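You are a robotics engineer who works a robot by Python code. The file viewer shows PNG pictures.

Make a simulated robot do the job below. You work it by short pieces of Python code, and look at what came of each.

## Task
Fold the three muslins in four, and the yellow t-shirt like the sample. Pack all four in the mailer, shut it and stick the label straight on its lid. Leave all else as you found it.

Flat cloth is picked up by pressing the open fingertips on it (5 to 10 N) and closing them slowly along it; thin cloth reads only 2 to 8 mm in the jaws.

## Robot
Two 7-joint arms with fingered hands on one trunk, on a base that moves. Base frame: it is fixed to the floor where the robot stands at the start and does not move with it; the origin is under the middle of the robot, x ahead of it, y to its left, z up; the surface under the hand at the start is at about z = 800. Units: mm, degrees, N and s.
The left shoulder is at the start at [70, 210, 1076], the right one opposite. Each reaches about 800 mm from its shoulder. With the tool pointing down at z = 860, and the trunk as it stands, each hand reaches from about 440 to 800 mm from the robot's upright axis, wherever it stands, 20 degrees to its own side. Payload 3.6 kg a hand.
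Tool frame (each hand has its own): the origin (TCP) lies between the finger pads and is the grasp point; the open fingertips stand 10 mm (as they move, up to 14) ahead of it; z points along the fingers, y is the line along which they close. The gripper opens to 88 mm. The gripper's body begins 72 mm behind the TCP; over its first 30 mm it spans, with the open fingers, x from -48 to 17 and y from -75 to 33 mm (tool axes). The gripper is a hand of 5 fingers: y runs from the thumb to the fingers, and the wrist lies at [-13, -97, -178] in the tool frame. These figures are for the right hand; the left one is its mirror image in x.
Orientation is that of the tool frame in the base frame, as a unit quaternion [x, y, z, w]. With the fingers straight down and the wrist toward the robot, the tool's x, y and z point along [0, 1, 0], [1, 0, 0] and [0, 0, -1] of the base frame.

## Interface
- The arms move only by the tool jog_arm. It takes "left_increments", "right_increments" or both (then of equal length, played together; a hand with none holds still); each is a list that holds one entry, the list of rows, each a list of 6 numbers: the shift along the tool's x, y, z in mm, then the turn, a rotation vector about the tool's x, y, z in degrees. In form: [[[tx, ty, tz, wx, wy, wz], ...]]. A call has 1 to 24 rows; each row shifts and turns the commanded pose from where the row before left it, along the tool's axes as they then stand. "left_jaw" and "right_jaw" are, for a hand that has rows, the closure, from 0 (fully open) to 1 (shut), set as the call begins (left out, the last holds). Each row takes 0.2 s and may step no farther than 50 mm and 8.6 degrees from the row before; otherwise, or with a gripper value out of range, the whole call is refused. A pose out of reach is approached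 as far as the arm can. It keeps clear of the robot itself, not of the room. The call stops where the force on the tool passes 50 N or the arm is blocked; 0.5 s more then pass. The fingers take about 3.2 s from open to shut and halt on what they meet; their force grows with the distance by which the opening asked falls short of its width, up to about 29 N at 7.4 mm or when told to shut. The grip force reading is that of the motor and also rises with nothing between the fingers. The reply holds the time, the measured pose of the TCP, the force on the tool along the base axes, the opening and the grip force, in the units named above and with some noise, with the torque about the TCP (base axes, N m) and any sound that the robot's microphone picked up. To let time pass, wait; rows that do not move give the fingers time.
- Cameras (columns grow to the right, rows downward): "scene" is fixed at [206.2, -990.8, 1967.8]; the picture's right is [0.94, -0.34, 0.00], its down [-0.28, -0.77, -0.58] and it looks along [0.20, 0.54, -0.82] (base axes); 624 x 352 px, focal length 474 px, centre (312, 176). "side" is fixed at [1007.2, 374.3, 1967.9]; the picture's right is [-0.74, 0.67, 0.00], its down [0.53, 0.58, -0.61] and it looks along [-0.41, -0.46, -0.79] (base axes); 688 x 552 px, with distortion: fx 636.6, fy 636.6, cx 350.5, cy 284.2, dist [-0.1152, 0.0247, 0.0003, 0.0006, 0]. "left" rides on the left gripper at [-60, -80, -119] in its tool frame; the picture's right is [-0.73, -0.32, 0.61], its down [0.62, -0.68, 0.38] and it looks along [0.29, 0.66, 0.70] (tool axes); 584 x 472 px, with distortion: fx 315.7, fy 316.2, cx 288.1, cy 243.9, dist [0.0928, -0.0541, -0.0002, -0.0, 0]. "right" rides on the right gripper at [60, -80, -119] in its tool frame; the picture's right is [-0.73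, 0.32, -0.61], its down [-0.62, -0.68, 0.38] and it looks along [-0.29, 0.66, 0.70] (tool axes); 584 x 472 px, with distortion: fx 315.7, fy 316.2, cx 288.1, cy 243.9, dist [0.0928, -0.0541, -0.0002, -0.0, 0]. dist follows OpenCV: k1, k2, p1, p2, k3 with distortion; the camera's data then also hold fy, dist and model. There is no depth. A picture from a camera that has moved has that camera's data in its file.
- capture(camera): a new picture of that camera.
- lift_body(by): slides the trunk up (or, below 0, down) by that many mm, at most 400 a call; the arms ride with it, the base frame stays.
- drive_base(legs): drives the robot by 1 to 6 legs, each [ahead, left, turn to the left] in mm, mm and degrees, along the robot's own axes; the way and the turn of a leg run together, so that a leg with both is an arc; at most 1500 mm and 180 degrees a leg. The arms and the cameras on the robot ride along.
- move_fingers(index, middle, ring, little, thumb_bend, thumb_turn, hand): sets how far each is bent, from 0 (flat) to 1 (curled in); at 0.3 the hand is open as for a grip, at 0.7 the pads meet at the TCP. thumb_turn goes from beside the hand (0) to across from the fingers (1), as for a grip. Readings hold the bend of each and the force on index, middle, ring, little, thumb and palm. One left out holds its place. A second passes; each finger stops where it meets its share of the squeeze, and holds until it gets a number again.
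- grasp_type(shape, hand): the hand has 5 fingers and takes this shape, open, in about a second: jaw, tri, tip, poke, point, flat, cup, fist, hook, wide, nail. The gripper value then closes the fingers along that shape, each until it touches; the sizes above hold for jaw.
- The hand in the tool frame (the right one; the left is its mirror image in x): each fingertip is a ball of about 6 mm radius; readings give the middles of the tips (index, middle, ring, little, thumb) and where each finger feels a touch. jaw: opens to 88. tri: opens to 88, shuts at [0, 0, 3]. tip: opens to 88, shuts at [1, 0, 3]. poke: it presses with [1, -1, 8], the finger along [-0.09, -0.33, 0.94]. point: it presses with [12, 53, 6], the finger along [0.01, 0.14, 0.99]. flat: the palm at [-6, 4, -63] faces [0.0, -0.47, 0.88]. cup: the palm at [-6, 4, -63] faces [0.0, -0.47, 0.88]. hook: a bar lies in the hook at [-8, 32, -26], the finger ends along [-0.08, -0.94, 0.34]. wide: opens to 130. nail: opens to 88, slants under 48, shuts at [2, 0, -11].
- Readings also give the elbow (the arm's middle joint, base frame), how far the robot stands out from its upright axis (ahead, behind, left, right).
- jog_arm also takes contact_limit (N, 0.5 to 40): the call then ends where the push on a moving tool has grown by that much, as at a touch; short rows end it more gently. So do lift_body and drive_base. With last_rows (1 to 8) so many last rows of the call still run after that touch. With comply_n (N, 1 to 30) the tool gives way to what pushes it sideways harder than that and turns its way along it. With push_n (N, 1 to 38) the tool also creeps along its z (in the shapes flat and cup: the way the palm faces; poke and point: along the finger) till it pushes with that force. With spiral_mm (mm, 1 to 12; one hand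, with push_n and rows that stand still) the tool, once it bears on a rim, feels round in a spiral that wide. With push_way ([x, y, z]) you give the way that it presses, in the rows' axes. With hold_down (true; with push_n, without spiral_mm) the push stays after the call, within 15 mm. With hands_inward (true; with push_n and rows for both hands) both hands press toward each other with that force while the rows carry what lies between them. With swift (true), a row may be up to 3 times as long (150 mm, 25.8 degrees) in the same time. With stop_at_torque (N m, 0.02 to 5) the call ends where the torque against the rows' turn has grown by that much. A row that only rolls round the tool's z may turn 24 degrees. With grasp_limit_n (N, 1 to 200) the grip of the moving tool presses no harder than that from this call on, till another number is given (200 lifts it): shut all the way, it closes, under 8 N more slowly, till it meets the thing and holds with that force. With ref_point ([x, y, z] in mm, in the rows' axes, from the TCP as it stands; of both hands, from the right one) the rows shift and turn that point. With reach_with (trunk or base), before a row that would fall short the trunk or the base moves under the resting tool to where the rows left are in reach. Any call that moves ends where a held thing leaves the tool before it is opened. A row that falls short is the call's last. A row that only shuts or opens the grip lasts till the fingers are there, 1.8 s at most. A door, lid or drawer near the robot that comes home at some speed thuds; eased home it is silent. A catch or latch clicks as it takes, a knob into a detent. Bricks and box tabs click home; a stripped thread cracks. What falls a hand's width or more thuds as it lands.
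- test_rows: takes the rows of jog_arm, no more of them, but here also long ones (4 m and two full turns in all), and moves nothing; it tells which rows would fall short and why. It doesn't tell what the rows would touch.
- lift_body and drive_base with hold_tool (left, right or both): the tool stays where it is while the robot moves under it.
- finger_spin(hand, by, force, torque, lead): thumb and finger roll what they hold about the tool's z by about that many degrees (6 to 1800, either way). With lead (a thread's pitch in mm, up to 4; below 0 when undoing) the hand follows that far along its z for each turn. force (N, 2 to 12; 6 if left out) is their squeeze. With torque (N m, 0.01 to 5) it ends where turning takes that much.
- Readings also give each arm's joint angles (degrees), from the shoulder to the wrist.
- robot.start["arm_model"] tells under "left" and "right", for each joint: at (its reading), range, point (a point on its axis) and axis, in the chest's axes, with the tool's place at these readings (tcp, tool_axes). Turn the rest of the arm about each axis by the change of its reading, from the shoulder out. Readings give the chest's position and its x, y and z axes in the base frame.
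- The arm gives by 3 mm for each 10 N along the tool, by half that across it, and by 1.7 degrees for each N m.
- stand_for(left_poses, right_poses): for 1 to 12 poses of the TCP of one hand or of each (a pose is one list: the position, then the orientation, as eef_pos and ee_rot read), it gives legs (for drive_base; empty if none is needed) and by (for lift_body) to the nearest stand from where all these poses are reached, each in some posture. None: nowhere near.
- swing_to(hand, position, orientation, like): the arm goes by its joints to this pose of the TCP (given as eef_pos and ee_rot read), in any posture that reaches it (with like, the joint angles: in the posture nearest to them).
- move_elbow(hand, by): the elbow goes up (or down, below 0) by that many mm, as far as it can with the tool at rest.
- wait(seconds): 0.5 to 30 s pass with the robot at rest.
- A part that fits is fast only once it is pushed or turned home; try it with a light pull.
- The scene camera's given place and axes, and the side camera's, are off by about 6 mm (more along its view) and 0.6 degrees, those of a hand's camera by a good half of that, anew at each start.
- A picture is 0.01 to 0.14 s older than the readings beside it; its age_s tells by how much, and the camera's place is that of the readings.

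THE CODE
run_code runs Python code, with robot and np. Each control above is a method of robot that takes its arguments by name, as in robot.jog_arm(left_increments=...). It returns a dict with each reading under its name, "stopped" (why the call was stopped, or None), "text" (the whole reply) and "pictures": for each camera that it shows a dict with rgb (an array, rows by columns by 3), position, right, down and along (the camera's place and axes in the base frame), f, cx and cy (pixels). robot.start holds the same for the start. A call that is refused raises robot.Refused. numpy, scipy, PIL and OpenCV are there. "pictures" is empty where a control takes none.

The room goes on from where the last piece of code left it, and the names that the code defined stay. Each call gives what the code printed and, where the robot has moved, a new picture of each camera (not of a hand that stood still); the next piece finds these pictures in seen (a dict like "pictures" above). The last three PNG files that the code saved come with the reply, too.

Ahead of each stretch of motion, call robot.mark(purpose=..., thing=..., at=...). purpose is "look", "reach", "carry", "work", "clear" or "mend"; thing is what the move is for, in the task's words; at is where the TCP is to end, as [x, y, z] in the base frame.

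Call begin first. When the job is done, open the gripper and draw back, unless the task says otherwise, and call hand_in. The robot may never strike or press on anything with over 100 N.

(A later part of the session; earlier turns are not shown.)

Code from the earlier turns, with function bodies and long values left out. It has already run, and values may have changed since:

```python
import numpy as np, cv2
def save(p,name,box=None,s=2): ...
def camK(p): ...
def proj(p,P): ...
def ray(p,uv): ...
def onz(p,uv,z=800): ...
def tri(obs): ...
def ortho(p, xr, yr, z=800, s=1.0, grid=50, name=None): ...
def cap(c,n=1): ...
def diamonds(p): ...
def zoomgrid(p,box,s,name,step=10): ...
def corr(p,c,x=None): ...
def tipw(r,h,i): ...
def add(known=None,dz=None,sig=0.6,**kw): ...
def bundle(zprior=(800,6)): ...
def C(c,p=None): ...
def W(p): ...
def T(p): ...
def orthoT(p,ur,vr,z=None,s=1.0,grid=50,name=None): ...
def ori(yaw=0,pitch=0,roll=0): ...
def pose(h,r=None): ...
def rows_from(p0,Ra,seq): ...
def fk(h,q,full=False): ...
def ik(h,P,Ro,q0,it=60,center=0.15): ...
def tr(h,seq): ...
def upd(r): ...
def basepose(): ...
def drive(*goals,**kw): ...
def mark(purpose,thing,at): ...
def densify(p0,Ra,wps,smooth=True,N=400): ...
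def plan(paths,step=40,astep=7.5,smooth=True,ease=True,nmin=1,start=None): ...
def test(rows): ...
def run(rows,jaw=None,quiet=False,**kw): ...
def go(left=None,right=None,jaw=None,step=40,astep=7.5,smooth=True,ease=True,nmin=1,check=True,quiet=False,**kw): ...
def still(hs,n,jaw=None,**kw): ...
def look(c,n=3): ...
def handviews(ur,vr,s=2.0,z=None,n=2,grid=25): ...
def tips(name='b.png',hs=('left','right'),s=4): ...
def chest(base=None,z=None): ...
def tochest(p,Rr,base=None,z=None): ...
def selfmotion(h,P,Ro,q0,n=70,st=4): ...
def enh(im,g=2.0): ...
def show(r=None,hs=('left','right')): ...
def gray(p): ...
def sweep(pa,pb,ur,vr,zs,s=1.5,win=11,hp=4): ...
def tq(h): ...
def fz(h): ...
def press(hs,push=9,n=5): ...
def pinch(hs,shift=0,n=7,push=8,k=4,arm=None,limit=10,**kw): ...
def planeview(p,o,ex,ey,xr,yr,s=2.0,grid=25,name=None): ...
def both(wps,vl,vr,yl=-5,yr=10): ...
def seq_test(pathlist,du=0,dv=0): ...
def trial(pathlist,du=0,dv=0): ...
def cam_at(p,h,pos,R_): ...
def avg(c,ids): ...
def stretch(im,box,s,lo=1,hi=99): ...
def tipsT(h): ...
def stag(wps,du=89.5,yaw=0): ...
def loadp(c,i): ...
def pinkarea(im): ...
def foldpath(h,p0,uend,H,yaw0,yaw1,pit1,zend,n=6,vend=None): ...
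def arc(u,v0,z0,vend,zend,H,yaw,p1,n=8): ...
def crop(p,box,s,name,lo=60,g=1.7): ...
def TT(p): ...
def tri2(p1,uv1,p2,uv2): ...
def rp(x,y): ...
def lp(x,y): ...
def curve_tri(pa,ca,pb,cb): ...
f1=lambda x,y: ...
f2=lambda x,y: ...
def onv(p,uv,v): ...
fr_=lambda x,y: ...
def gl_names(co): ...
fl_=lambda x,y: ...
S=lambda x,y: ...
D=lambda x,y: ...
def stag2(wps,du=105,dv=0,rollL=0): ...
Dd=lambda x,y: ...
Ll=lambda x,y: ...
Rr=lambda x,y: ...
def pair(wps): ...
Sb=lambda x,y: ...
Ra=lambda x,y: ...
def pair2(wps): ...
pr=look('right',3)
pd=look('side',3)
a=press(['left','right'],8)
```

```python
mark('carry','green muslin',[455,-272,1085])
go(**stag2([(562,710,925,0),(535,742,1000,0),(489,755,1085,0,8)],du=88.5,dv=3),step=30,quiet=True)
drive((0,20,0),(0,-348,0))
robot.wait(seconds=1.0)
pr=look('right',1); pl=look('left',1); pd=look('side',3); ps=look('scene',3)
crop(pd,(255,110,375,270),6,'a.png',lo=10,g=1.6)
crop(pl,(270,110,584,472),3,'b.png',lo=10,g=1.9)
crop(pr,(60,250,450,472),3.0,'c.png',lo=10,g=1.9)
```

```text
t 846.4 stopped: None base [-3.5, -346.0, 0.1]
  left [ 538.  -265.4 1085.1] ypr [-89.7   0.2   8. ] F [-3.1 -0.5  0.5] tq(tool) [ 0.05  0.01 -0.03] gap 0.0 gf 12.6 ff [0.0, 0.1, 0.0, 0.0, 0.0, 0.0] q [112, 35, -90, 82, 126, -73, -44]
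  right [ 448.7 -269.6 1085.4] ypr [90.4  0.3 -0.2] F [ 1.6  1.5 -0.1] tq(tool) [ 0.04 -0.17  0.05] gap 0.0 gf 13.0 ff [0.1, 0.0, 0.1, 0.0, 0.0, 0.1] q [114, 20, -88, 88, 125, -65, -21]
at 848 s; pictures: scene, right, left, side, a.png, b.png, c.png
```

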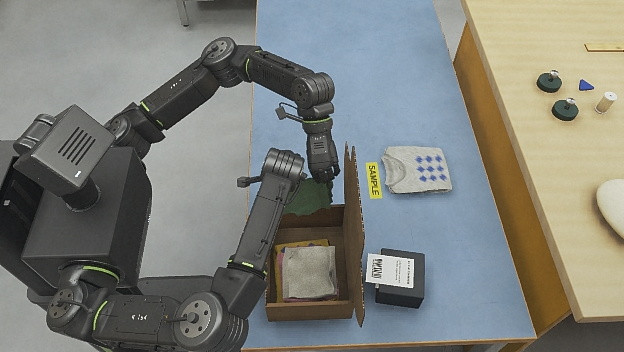

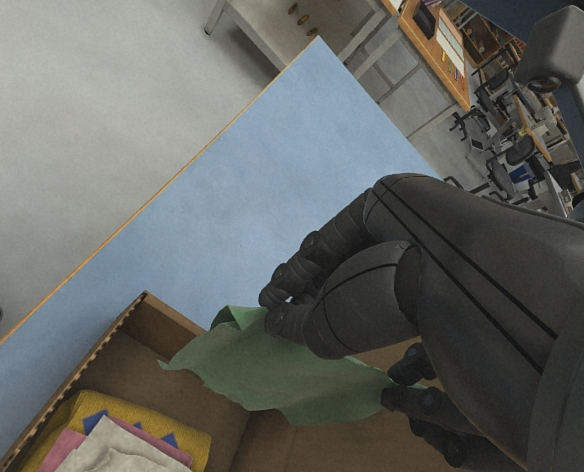

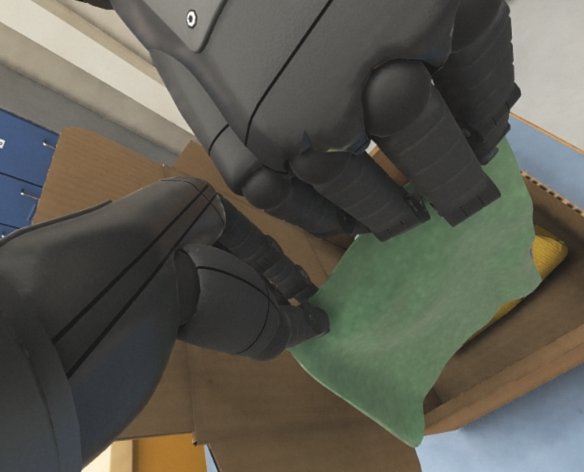

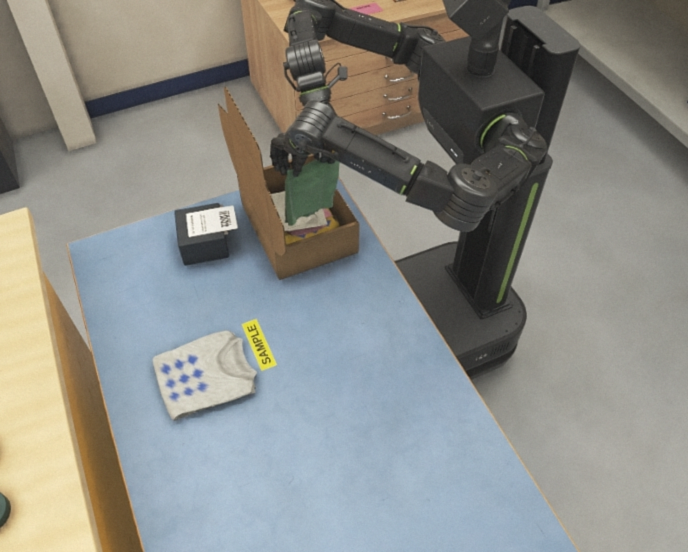

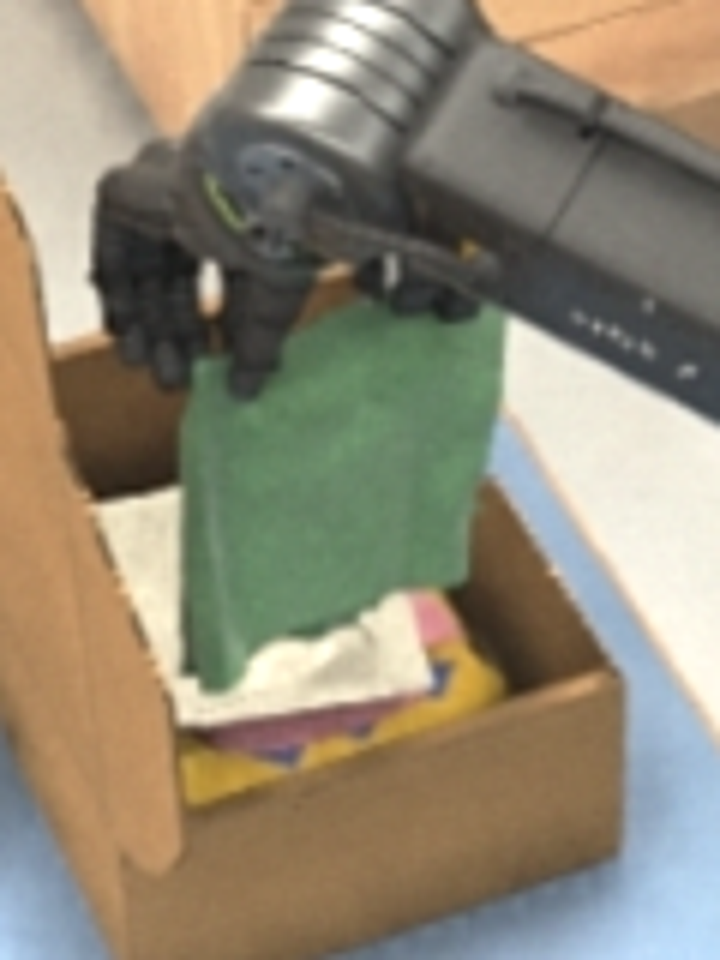

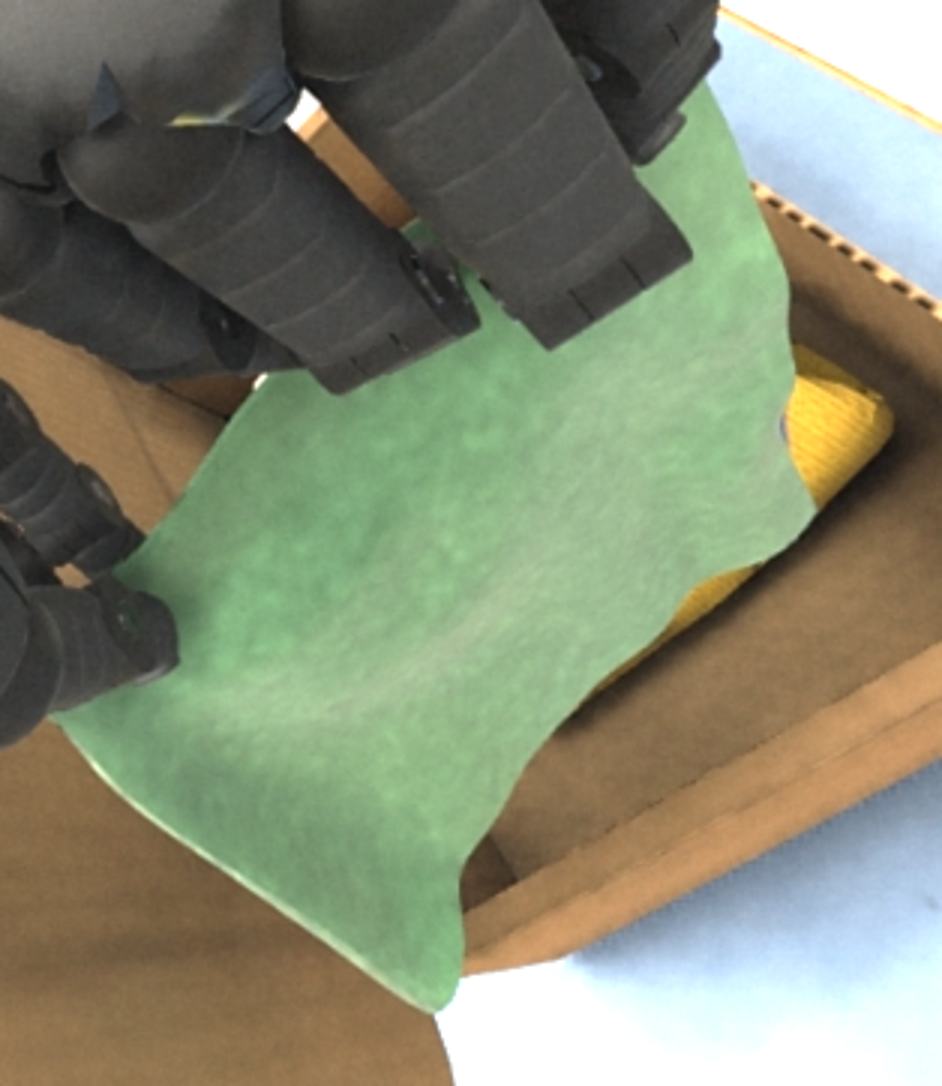

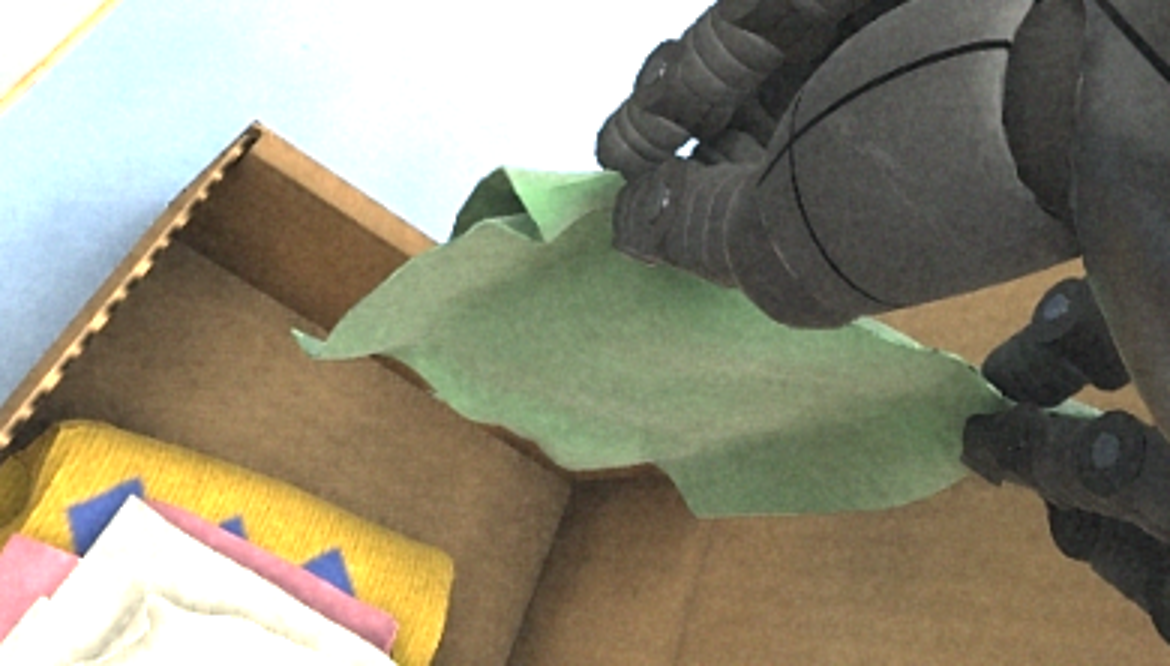

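```python
print(tri2(pd,(326.6,224.6),pr,(104.7,414.7)))
mark('carry','green muslin',[464,-418,884])
Q=pair2([(460,-268,1048,0,0,88.5,3,8),(464,-280,1003,2,4,88.5,3,8),(464,-313,975,0,4,88.5,3,8),(464,-351,944,-3,4,88.5,3,8),(464,-387,911,-7,3,88.5,3,8),(464,-418,884,-10,1,88.5,3,8)])
go(**Q,step=32)
pr=look('right',3); ps=look('scene',4); pd=look('side',3)
crop(pr,(100,80,470,472),2.6,'a.png',lo=5,g=2.0)
crop(ps,(255,195,375,330),7,'b.png',lo=5,g=1.5)
crop(pd,(255,150,375,285),7,'c.png',lo=5,g=1.4)
```

```text
(array([ 451.9, -311.5,  840.8]), 0.5)
t 850.5 stopped: None base [-3.5, -346.0, 0.1]
  left [ 552.1 -416.9  883.6] ypr [-90.2  -1.    7.8] F [-2.3 -0.4  0.5] tq(tool) [ 0.03  0.02 -0.05] gap 0.0 gf 13.6 ff [0.0, 0.1, 0.0, 0.0, 0.0, 0.0] q [95, 15, -100, 77, 111, -48, -38]
  right [ 464.5 -419.8  883.6] ypr [90.2 -9.9  0.1] F [1.1 1.1 0.3] tq(tool) [ 0.1  -0.1  -0.02] gap 0.0 gf 12.9 ff [0.1, 0.0, 0.1, 0.0, 0.0, 0.0] q [100, 40, -103, 105, 110, -58, -32]
at 851 s; pictures: scene, right, left, side, a.png, b.png, c.png
```

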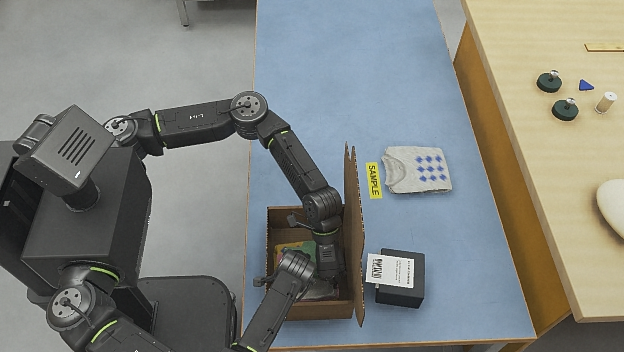

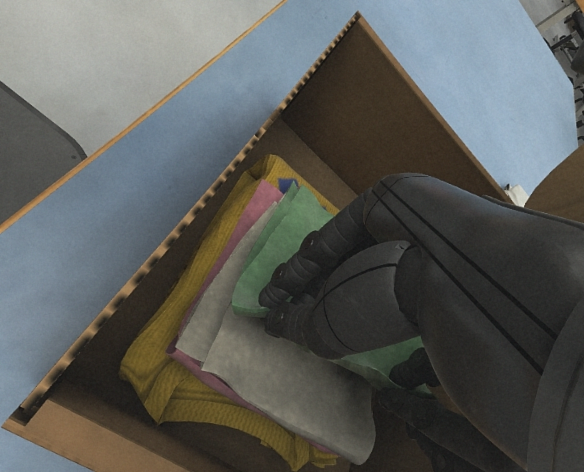

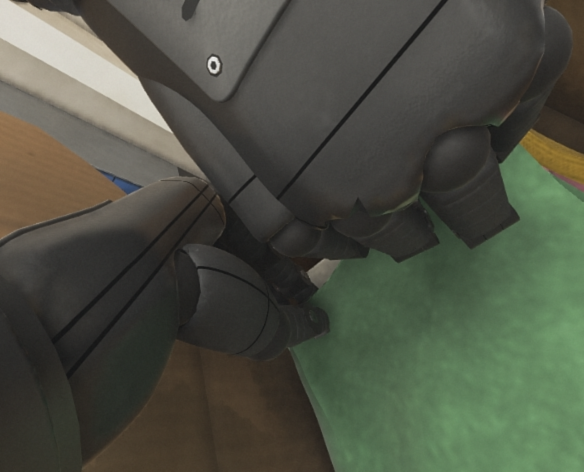

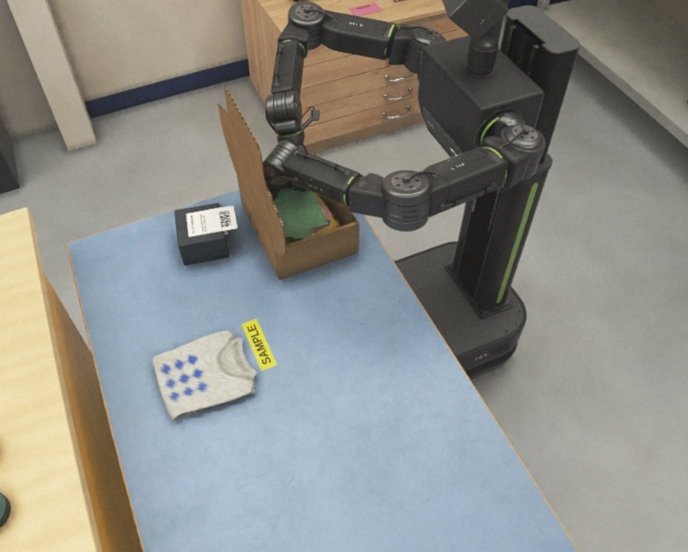

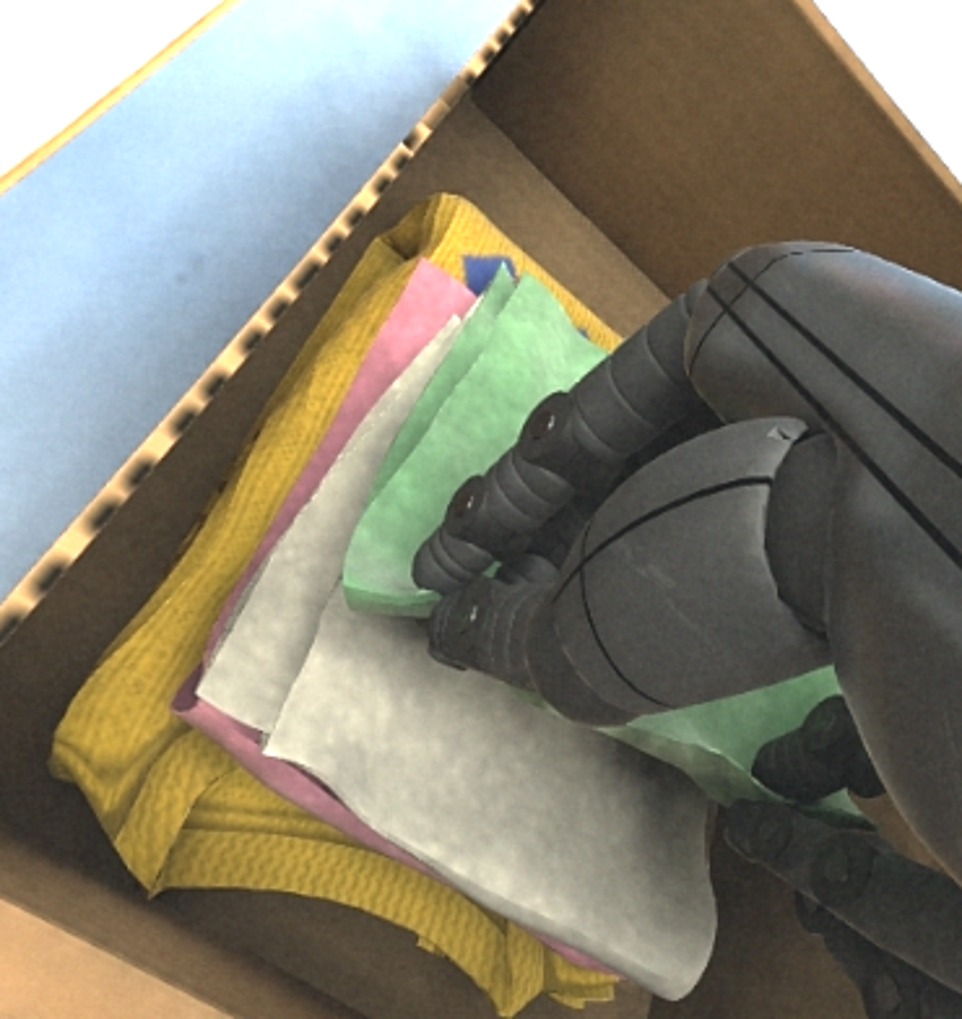

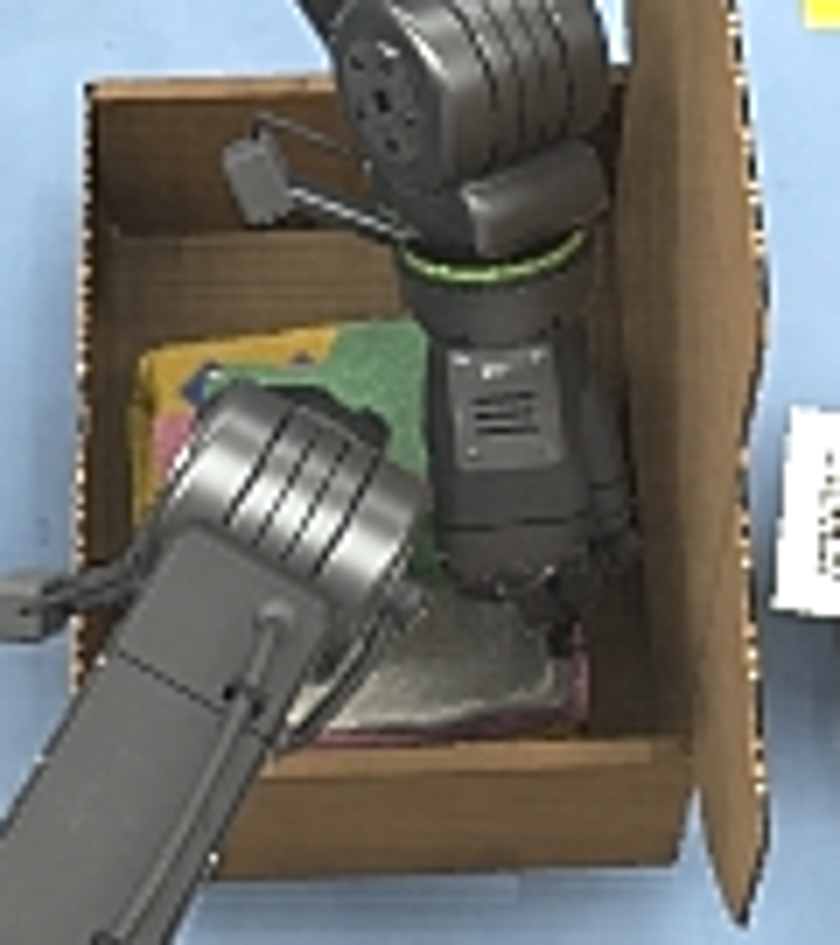

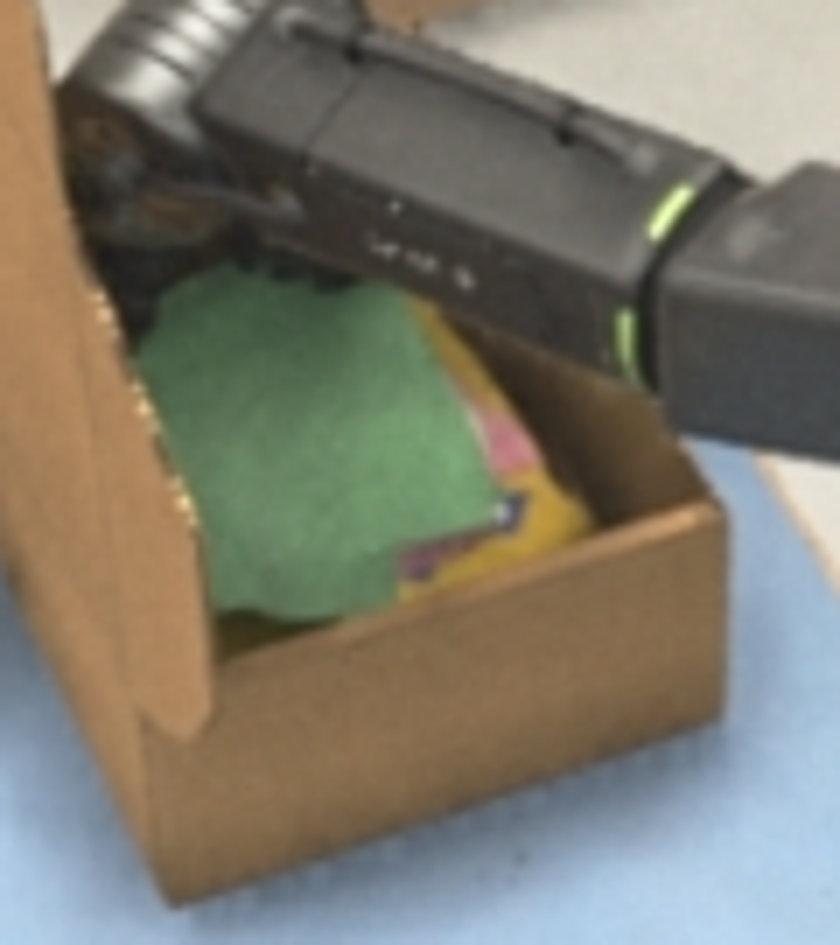

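```python
pd=look('side',8); ps=look('scene',8)
A=orthoT(pd,(410,610),(-460,-250),z=850,s=4,grid=25,name='a.png')
B=orthoT(ps,(410,610),(-460,-250),z=850,s=4,grid=25,name='b.png')
crop(look('left',3),(250,100,584,472),2.6,'c.png',lo=10,g=1.9)
```

```text
at 851 s; pictures: a.png, b.png, c.png
```

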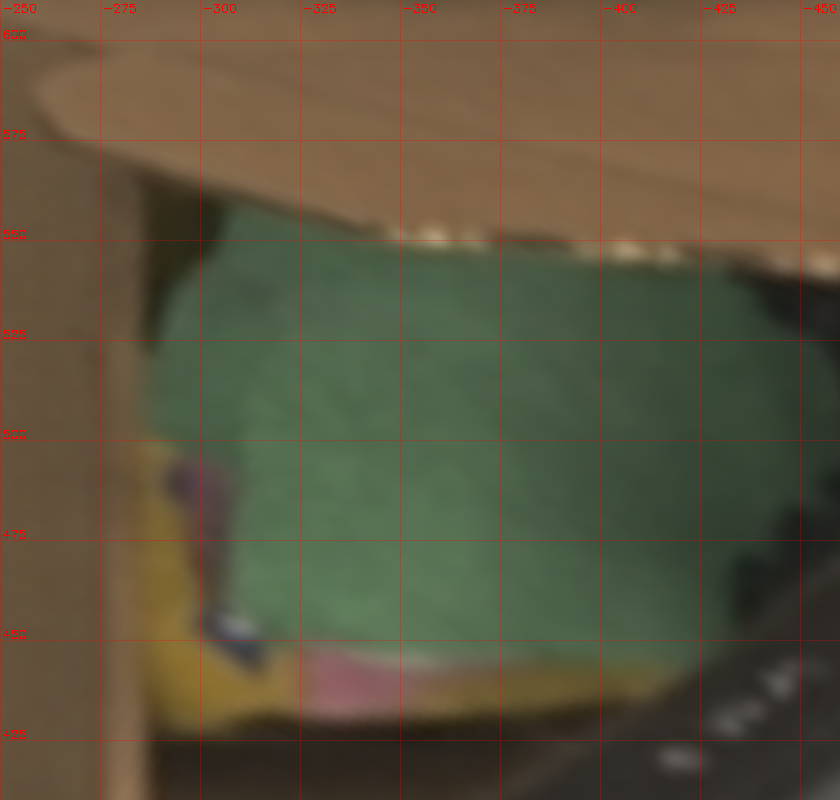

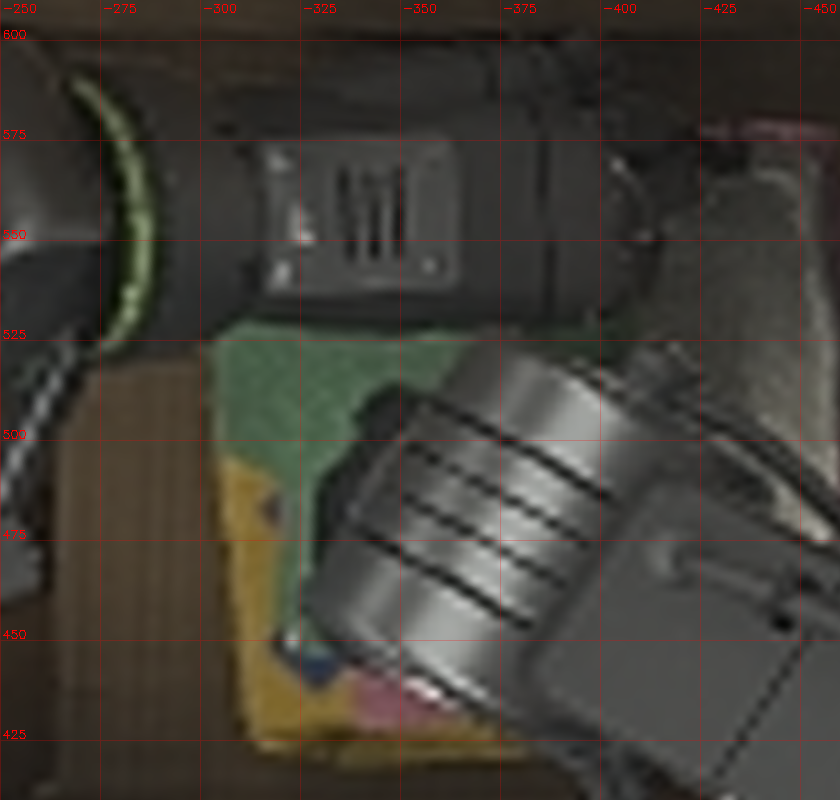

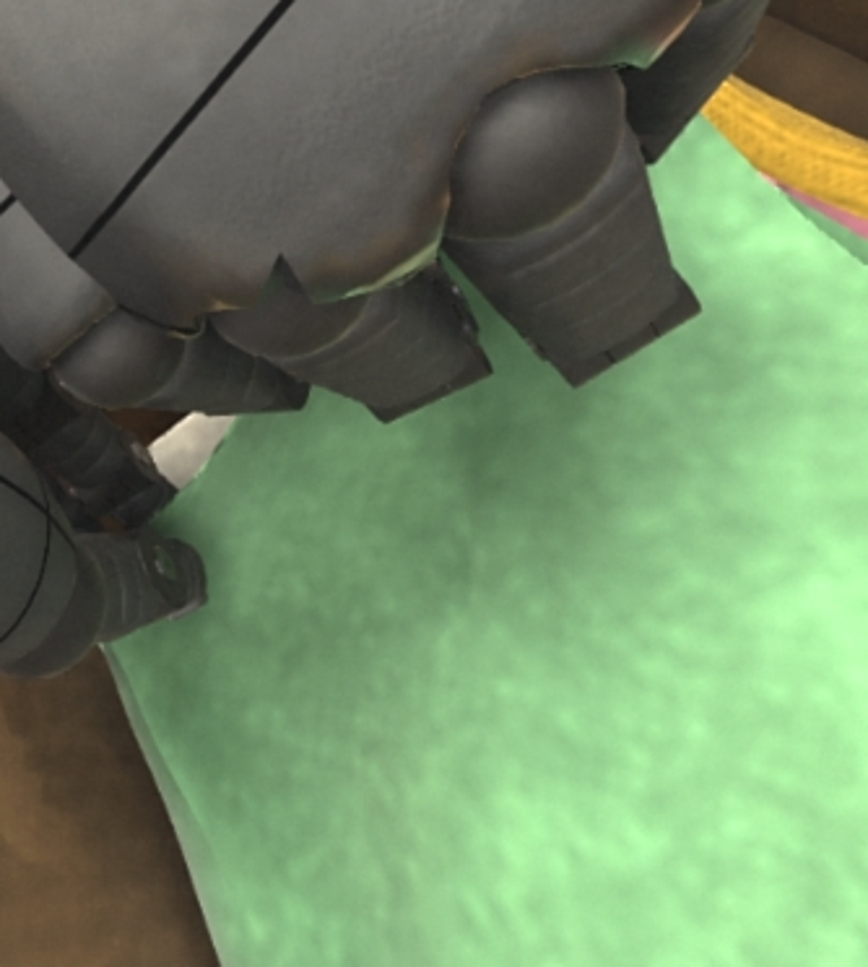

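```python
def tilted(wps,L=88.5,dv=3):
    R=[];Lf=[]
    for u,v,z,t,pR,pL in wps:
        c,s=np.cos(np.radians(t)),np.sin(np.radians(t))
        R.append(((u,v,z),ori(90,pR,-t))); Lf.append(((u+L*c,v+dv,z+L*s),ori(-90,-pL,8*(1-t/60)+t)))
    return {'left':Lf,'right':R}
UP=tilted([(461,-385,915,3,-7,2),(452,-345,955,14,-3,1),(442,-310,1000,32,0,0),(440,-300,1030,55,0,0)])
DN=tilted([(425,-298,985,40,0,0),(418,-303,953,28,0,0),(432,-335,938,19,-2,1),(448,-372,915,9,-6,2),(462,-412,884,0,-10,1)])
trial([UP,DN])
```

```text
every row is in reach
left fingertips at the last pose, as now bent (base frame): [[397.0, -561.0, 880.0], [412.0, -561.0, 882.0], [424.0, -562.0, 887.0], [434.0, -567.0, 899.0], [404.0, -549.0, 881.0]]
right fingertips at the last pose, as now bent (base frame): [[310.0, -530.0, 881.0], [326.0, -533.0, 881.0], [338.0, -540.0, 883.0], [350.0, -542.0, 894.0], [315.0, -539.0, 883.0]]
at 851 s; pictures: scene, side
```

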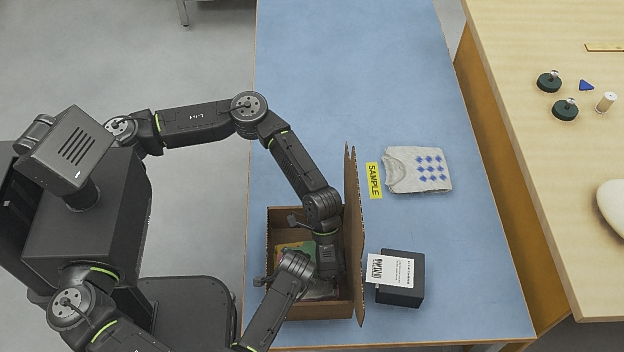

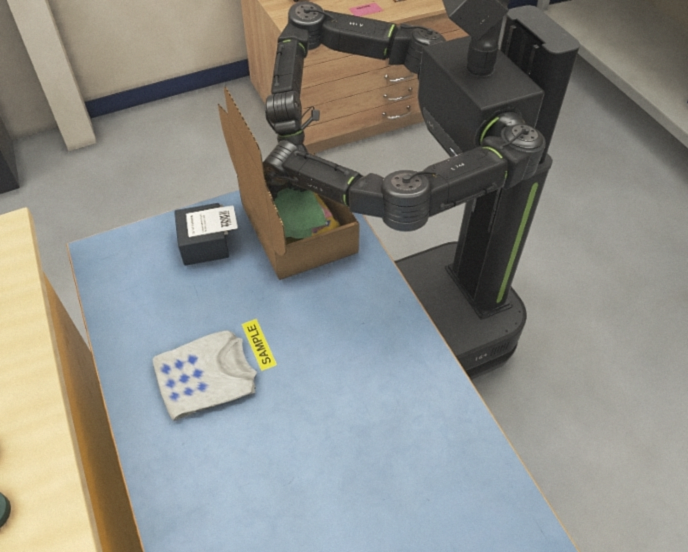

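```python
mark('mend','green muslin',[440,-300,1030])
go(**UP,step=28)
robot.wait(seconds=0.8)
pr=look('right',1); pl=look('left',1); pd=look('side',3); ps=look('scene',3)
crop(pd,(255,110,395,270),6,'a.png',lo=10,g=1.6)
crop(ps,(255,150,375,270),7,'b.png',lo=10,g=1.9)
crop(pr,(150,230,500,472),3.0,'c.png',lo=10,g=1.9)
```

```text
t 854.2 stopped: None base [-3.5, -346.0, 0.1]
  left [ 491.1 -297.3 1102.6] ypr [-89.6   0.1  55.7] F [-0.6 -3.1  0.5] tq(tool) [ 0.42 -0.22  0.17] gap 0.0 gf 13.0 ff [0.0, 0.0, 0.0, 0.1, 0.0, 0.1] q [123, 48, -97, 127, 69, -44, -10]
  right [ 439.9 -299.1 1030.8] ypr [ 89.9  -0.2 -55.1] F [ 0.2 -0.   3.3] tq(tool) [0.   0.14 0.01] gap 0.0 gf 13.7 ff [0.0, 0.0, 0.0, 0.0, 0.0, 0.1] q [116, 30, -100, 134, 44, -56, 20]
at 855 s; pictures: scene, right, left, side, a.png, b.png, c.png
```

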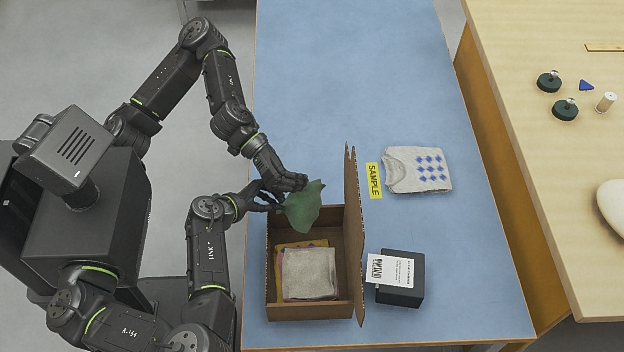

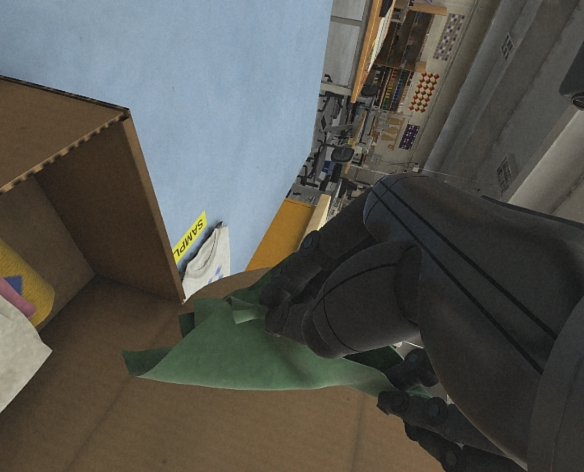

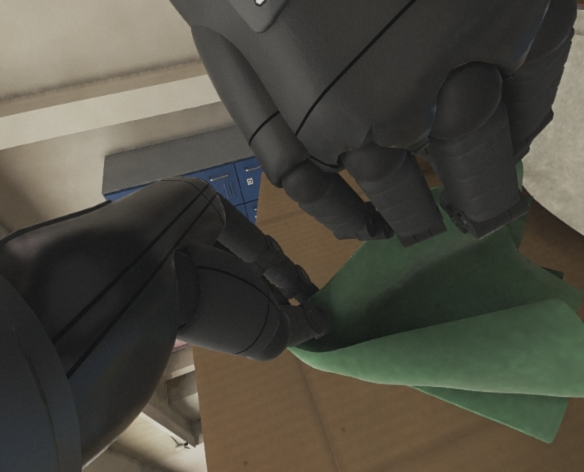

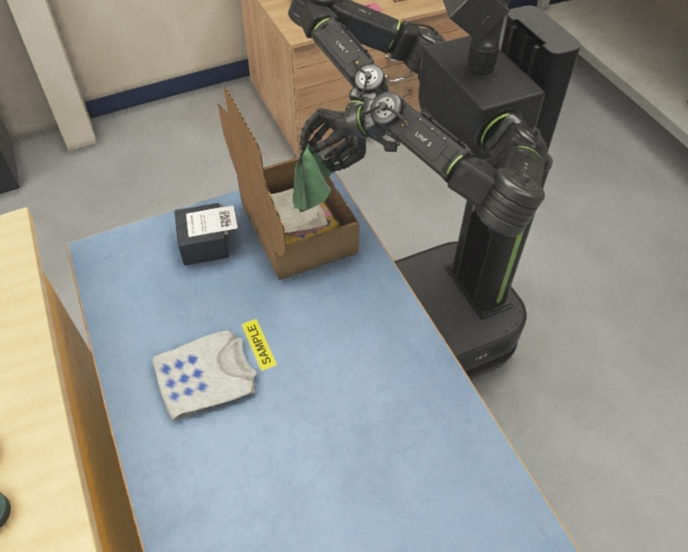

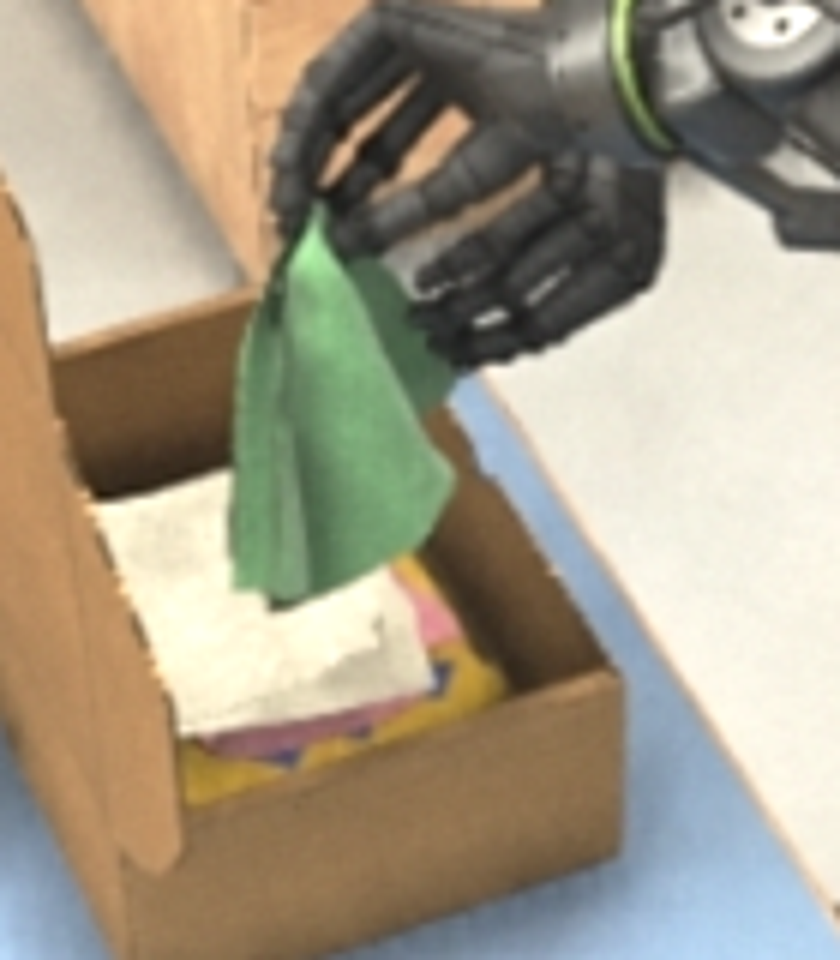

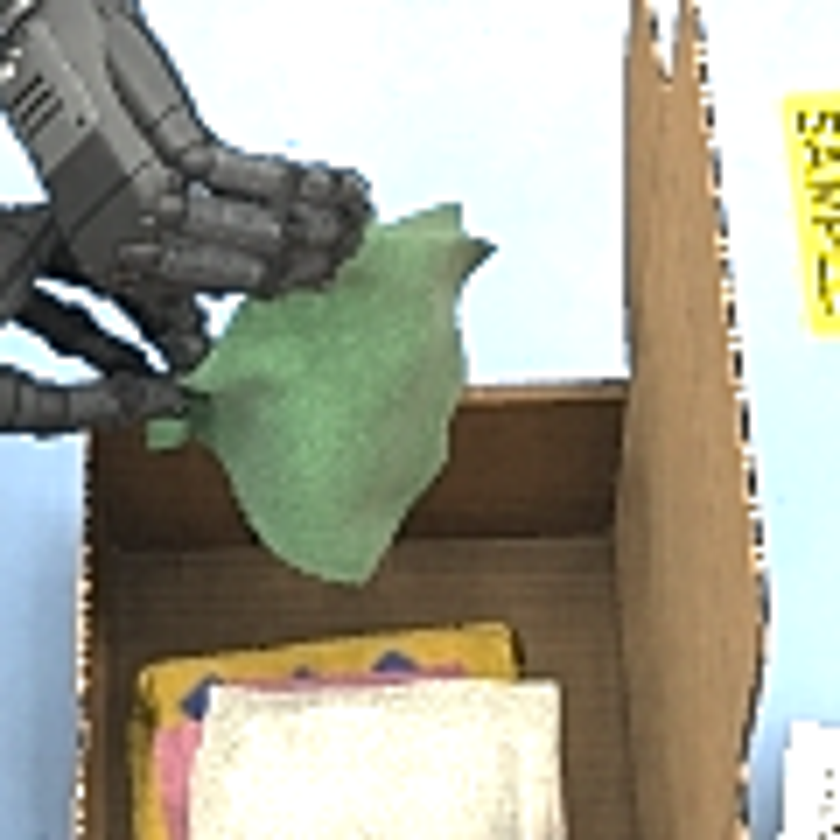

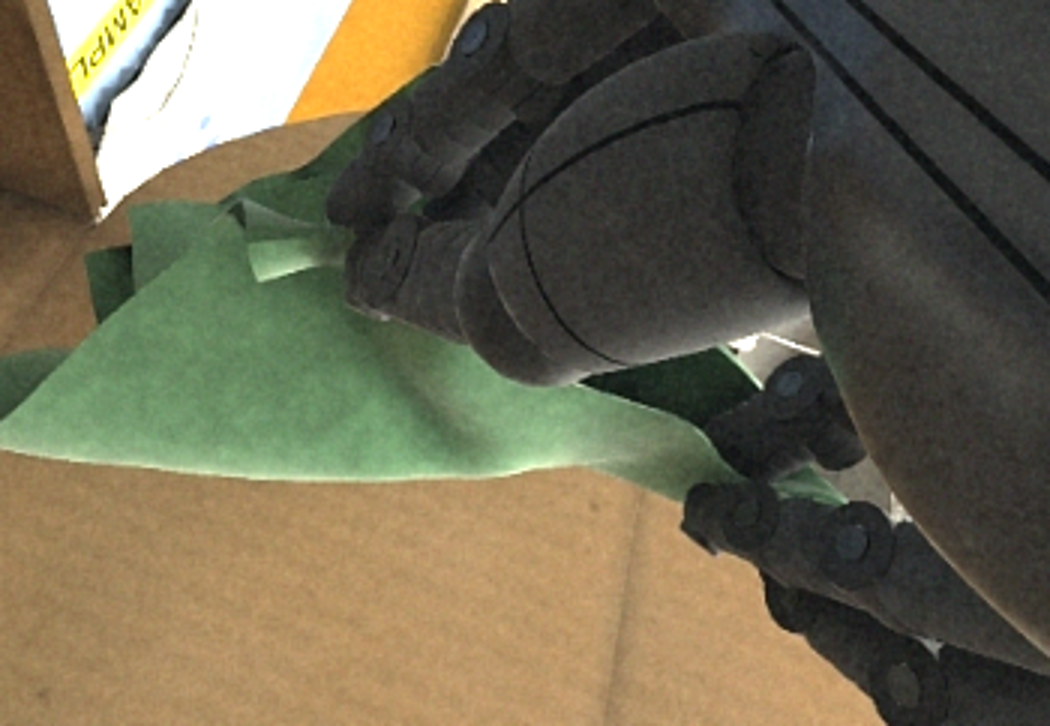

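```python
mark('mend','green muslin',[445,-285,1020])
go(**tilted([(445,-285,1020,14,0,0)]),step=28,astep=6)
robot.wait(seconds=0.6)
pr=look('right',1); pl=look('left',1); pd=look('side',3); ps=look('scene',3)
crop(pd,(255,110,395,270),6,'a.png',lo=10,g=1.6)
crop(ps,(255,150,375,270),7,'b.png',lo=10,g=1.9)
crop(pr,(100,230,450,472),3.0,'c.png',lo=10,g=1.9)
```

```text
t 857.7 stopped: None base [-3.5, -346.0, 0.1]
  left [ 529.9 -282.6 1041.7] ypr [-90.2  -0.2  20. ] F [-3.7 -1.5  0.1] tq(tool) [ 0.2  -0.01 -0.01] gap 0.0 gf 13.6 ff [0.0, 0.0, 0.1, 0.0, 0.1, 0.1] q [113, 41, -96, 99, 114, -56, -40]
  right [ 444.4 -284.9 1020.1] ypr [ 90.3   0.2 -13.8] F [2.3 1.9 1.2] tq(tool) [ 0.16 -0.13  0.04] gap 0.0 gf 13.0 ff [0.0, 0.1, 0.0, 0.2, 0.1, 0.0] q [113, 27, -94, 107, 105, -51, -13]
at 859 s; pictures: scene, right, left, side, a.png, b.png, c.png
```

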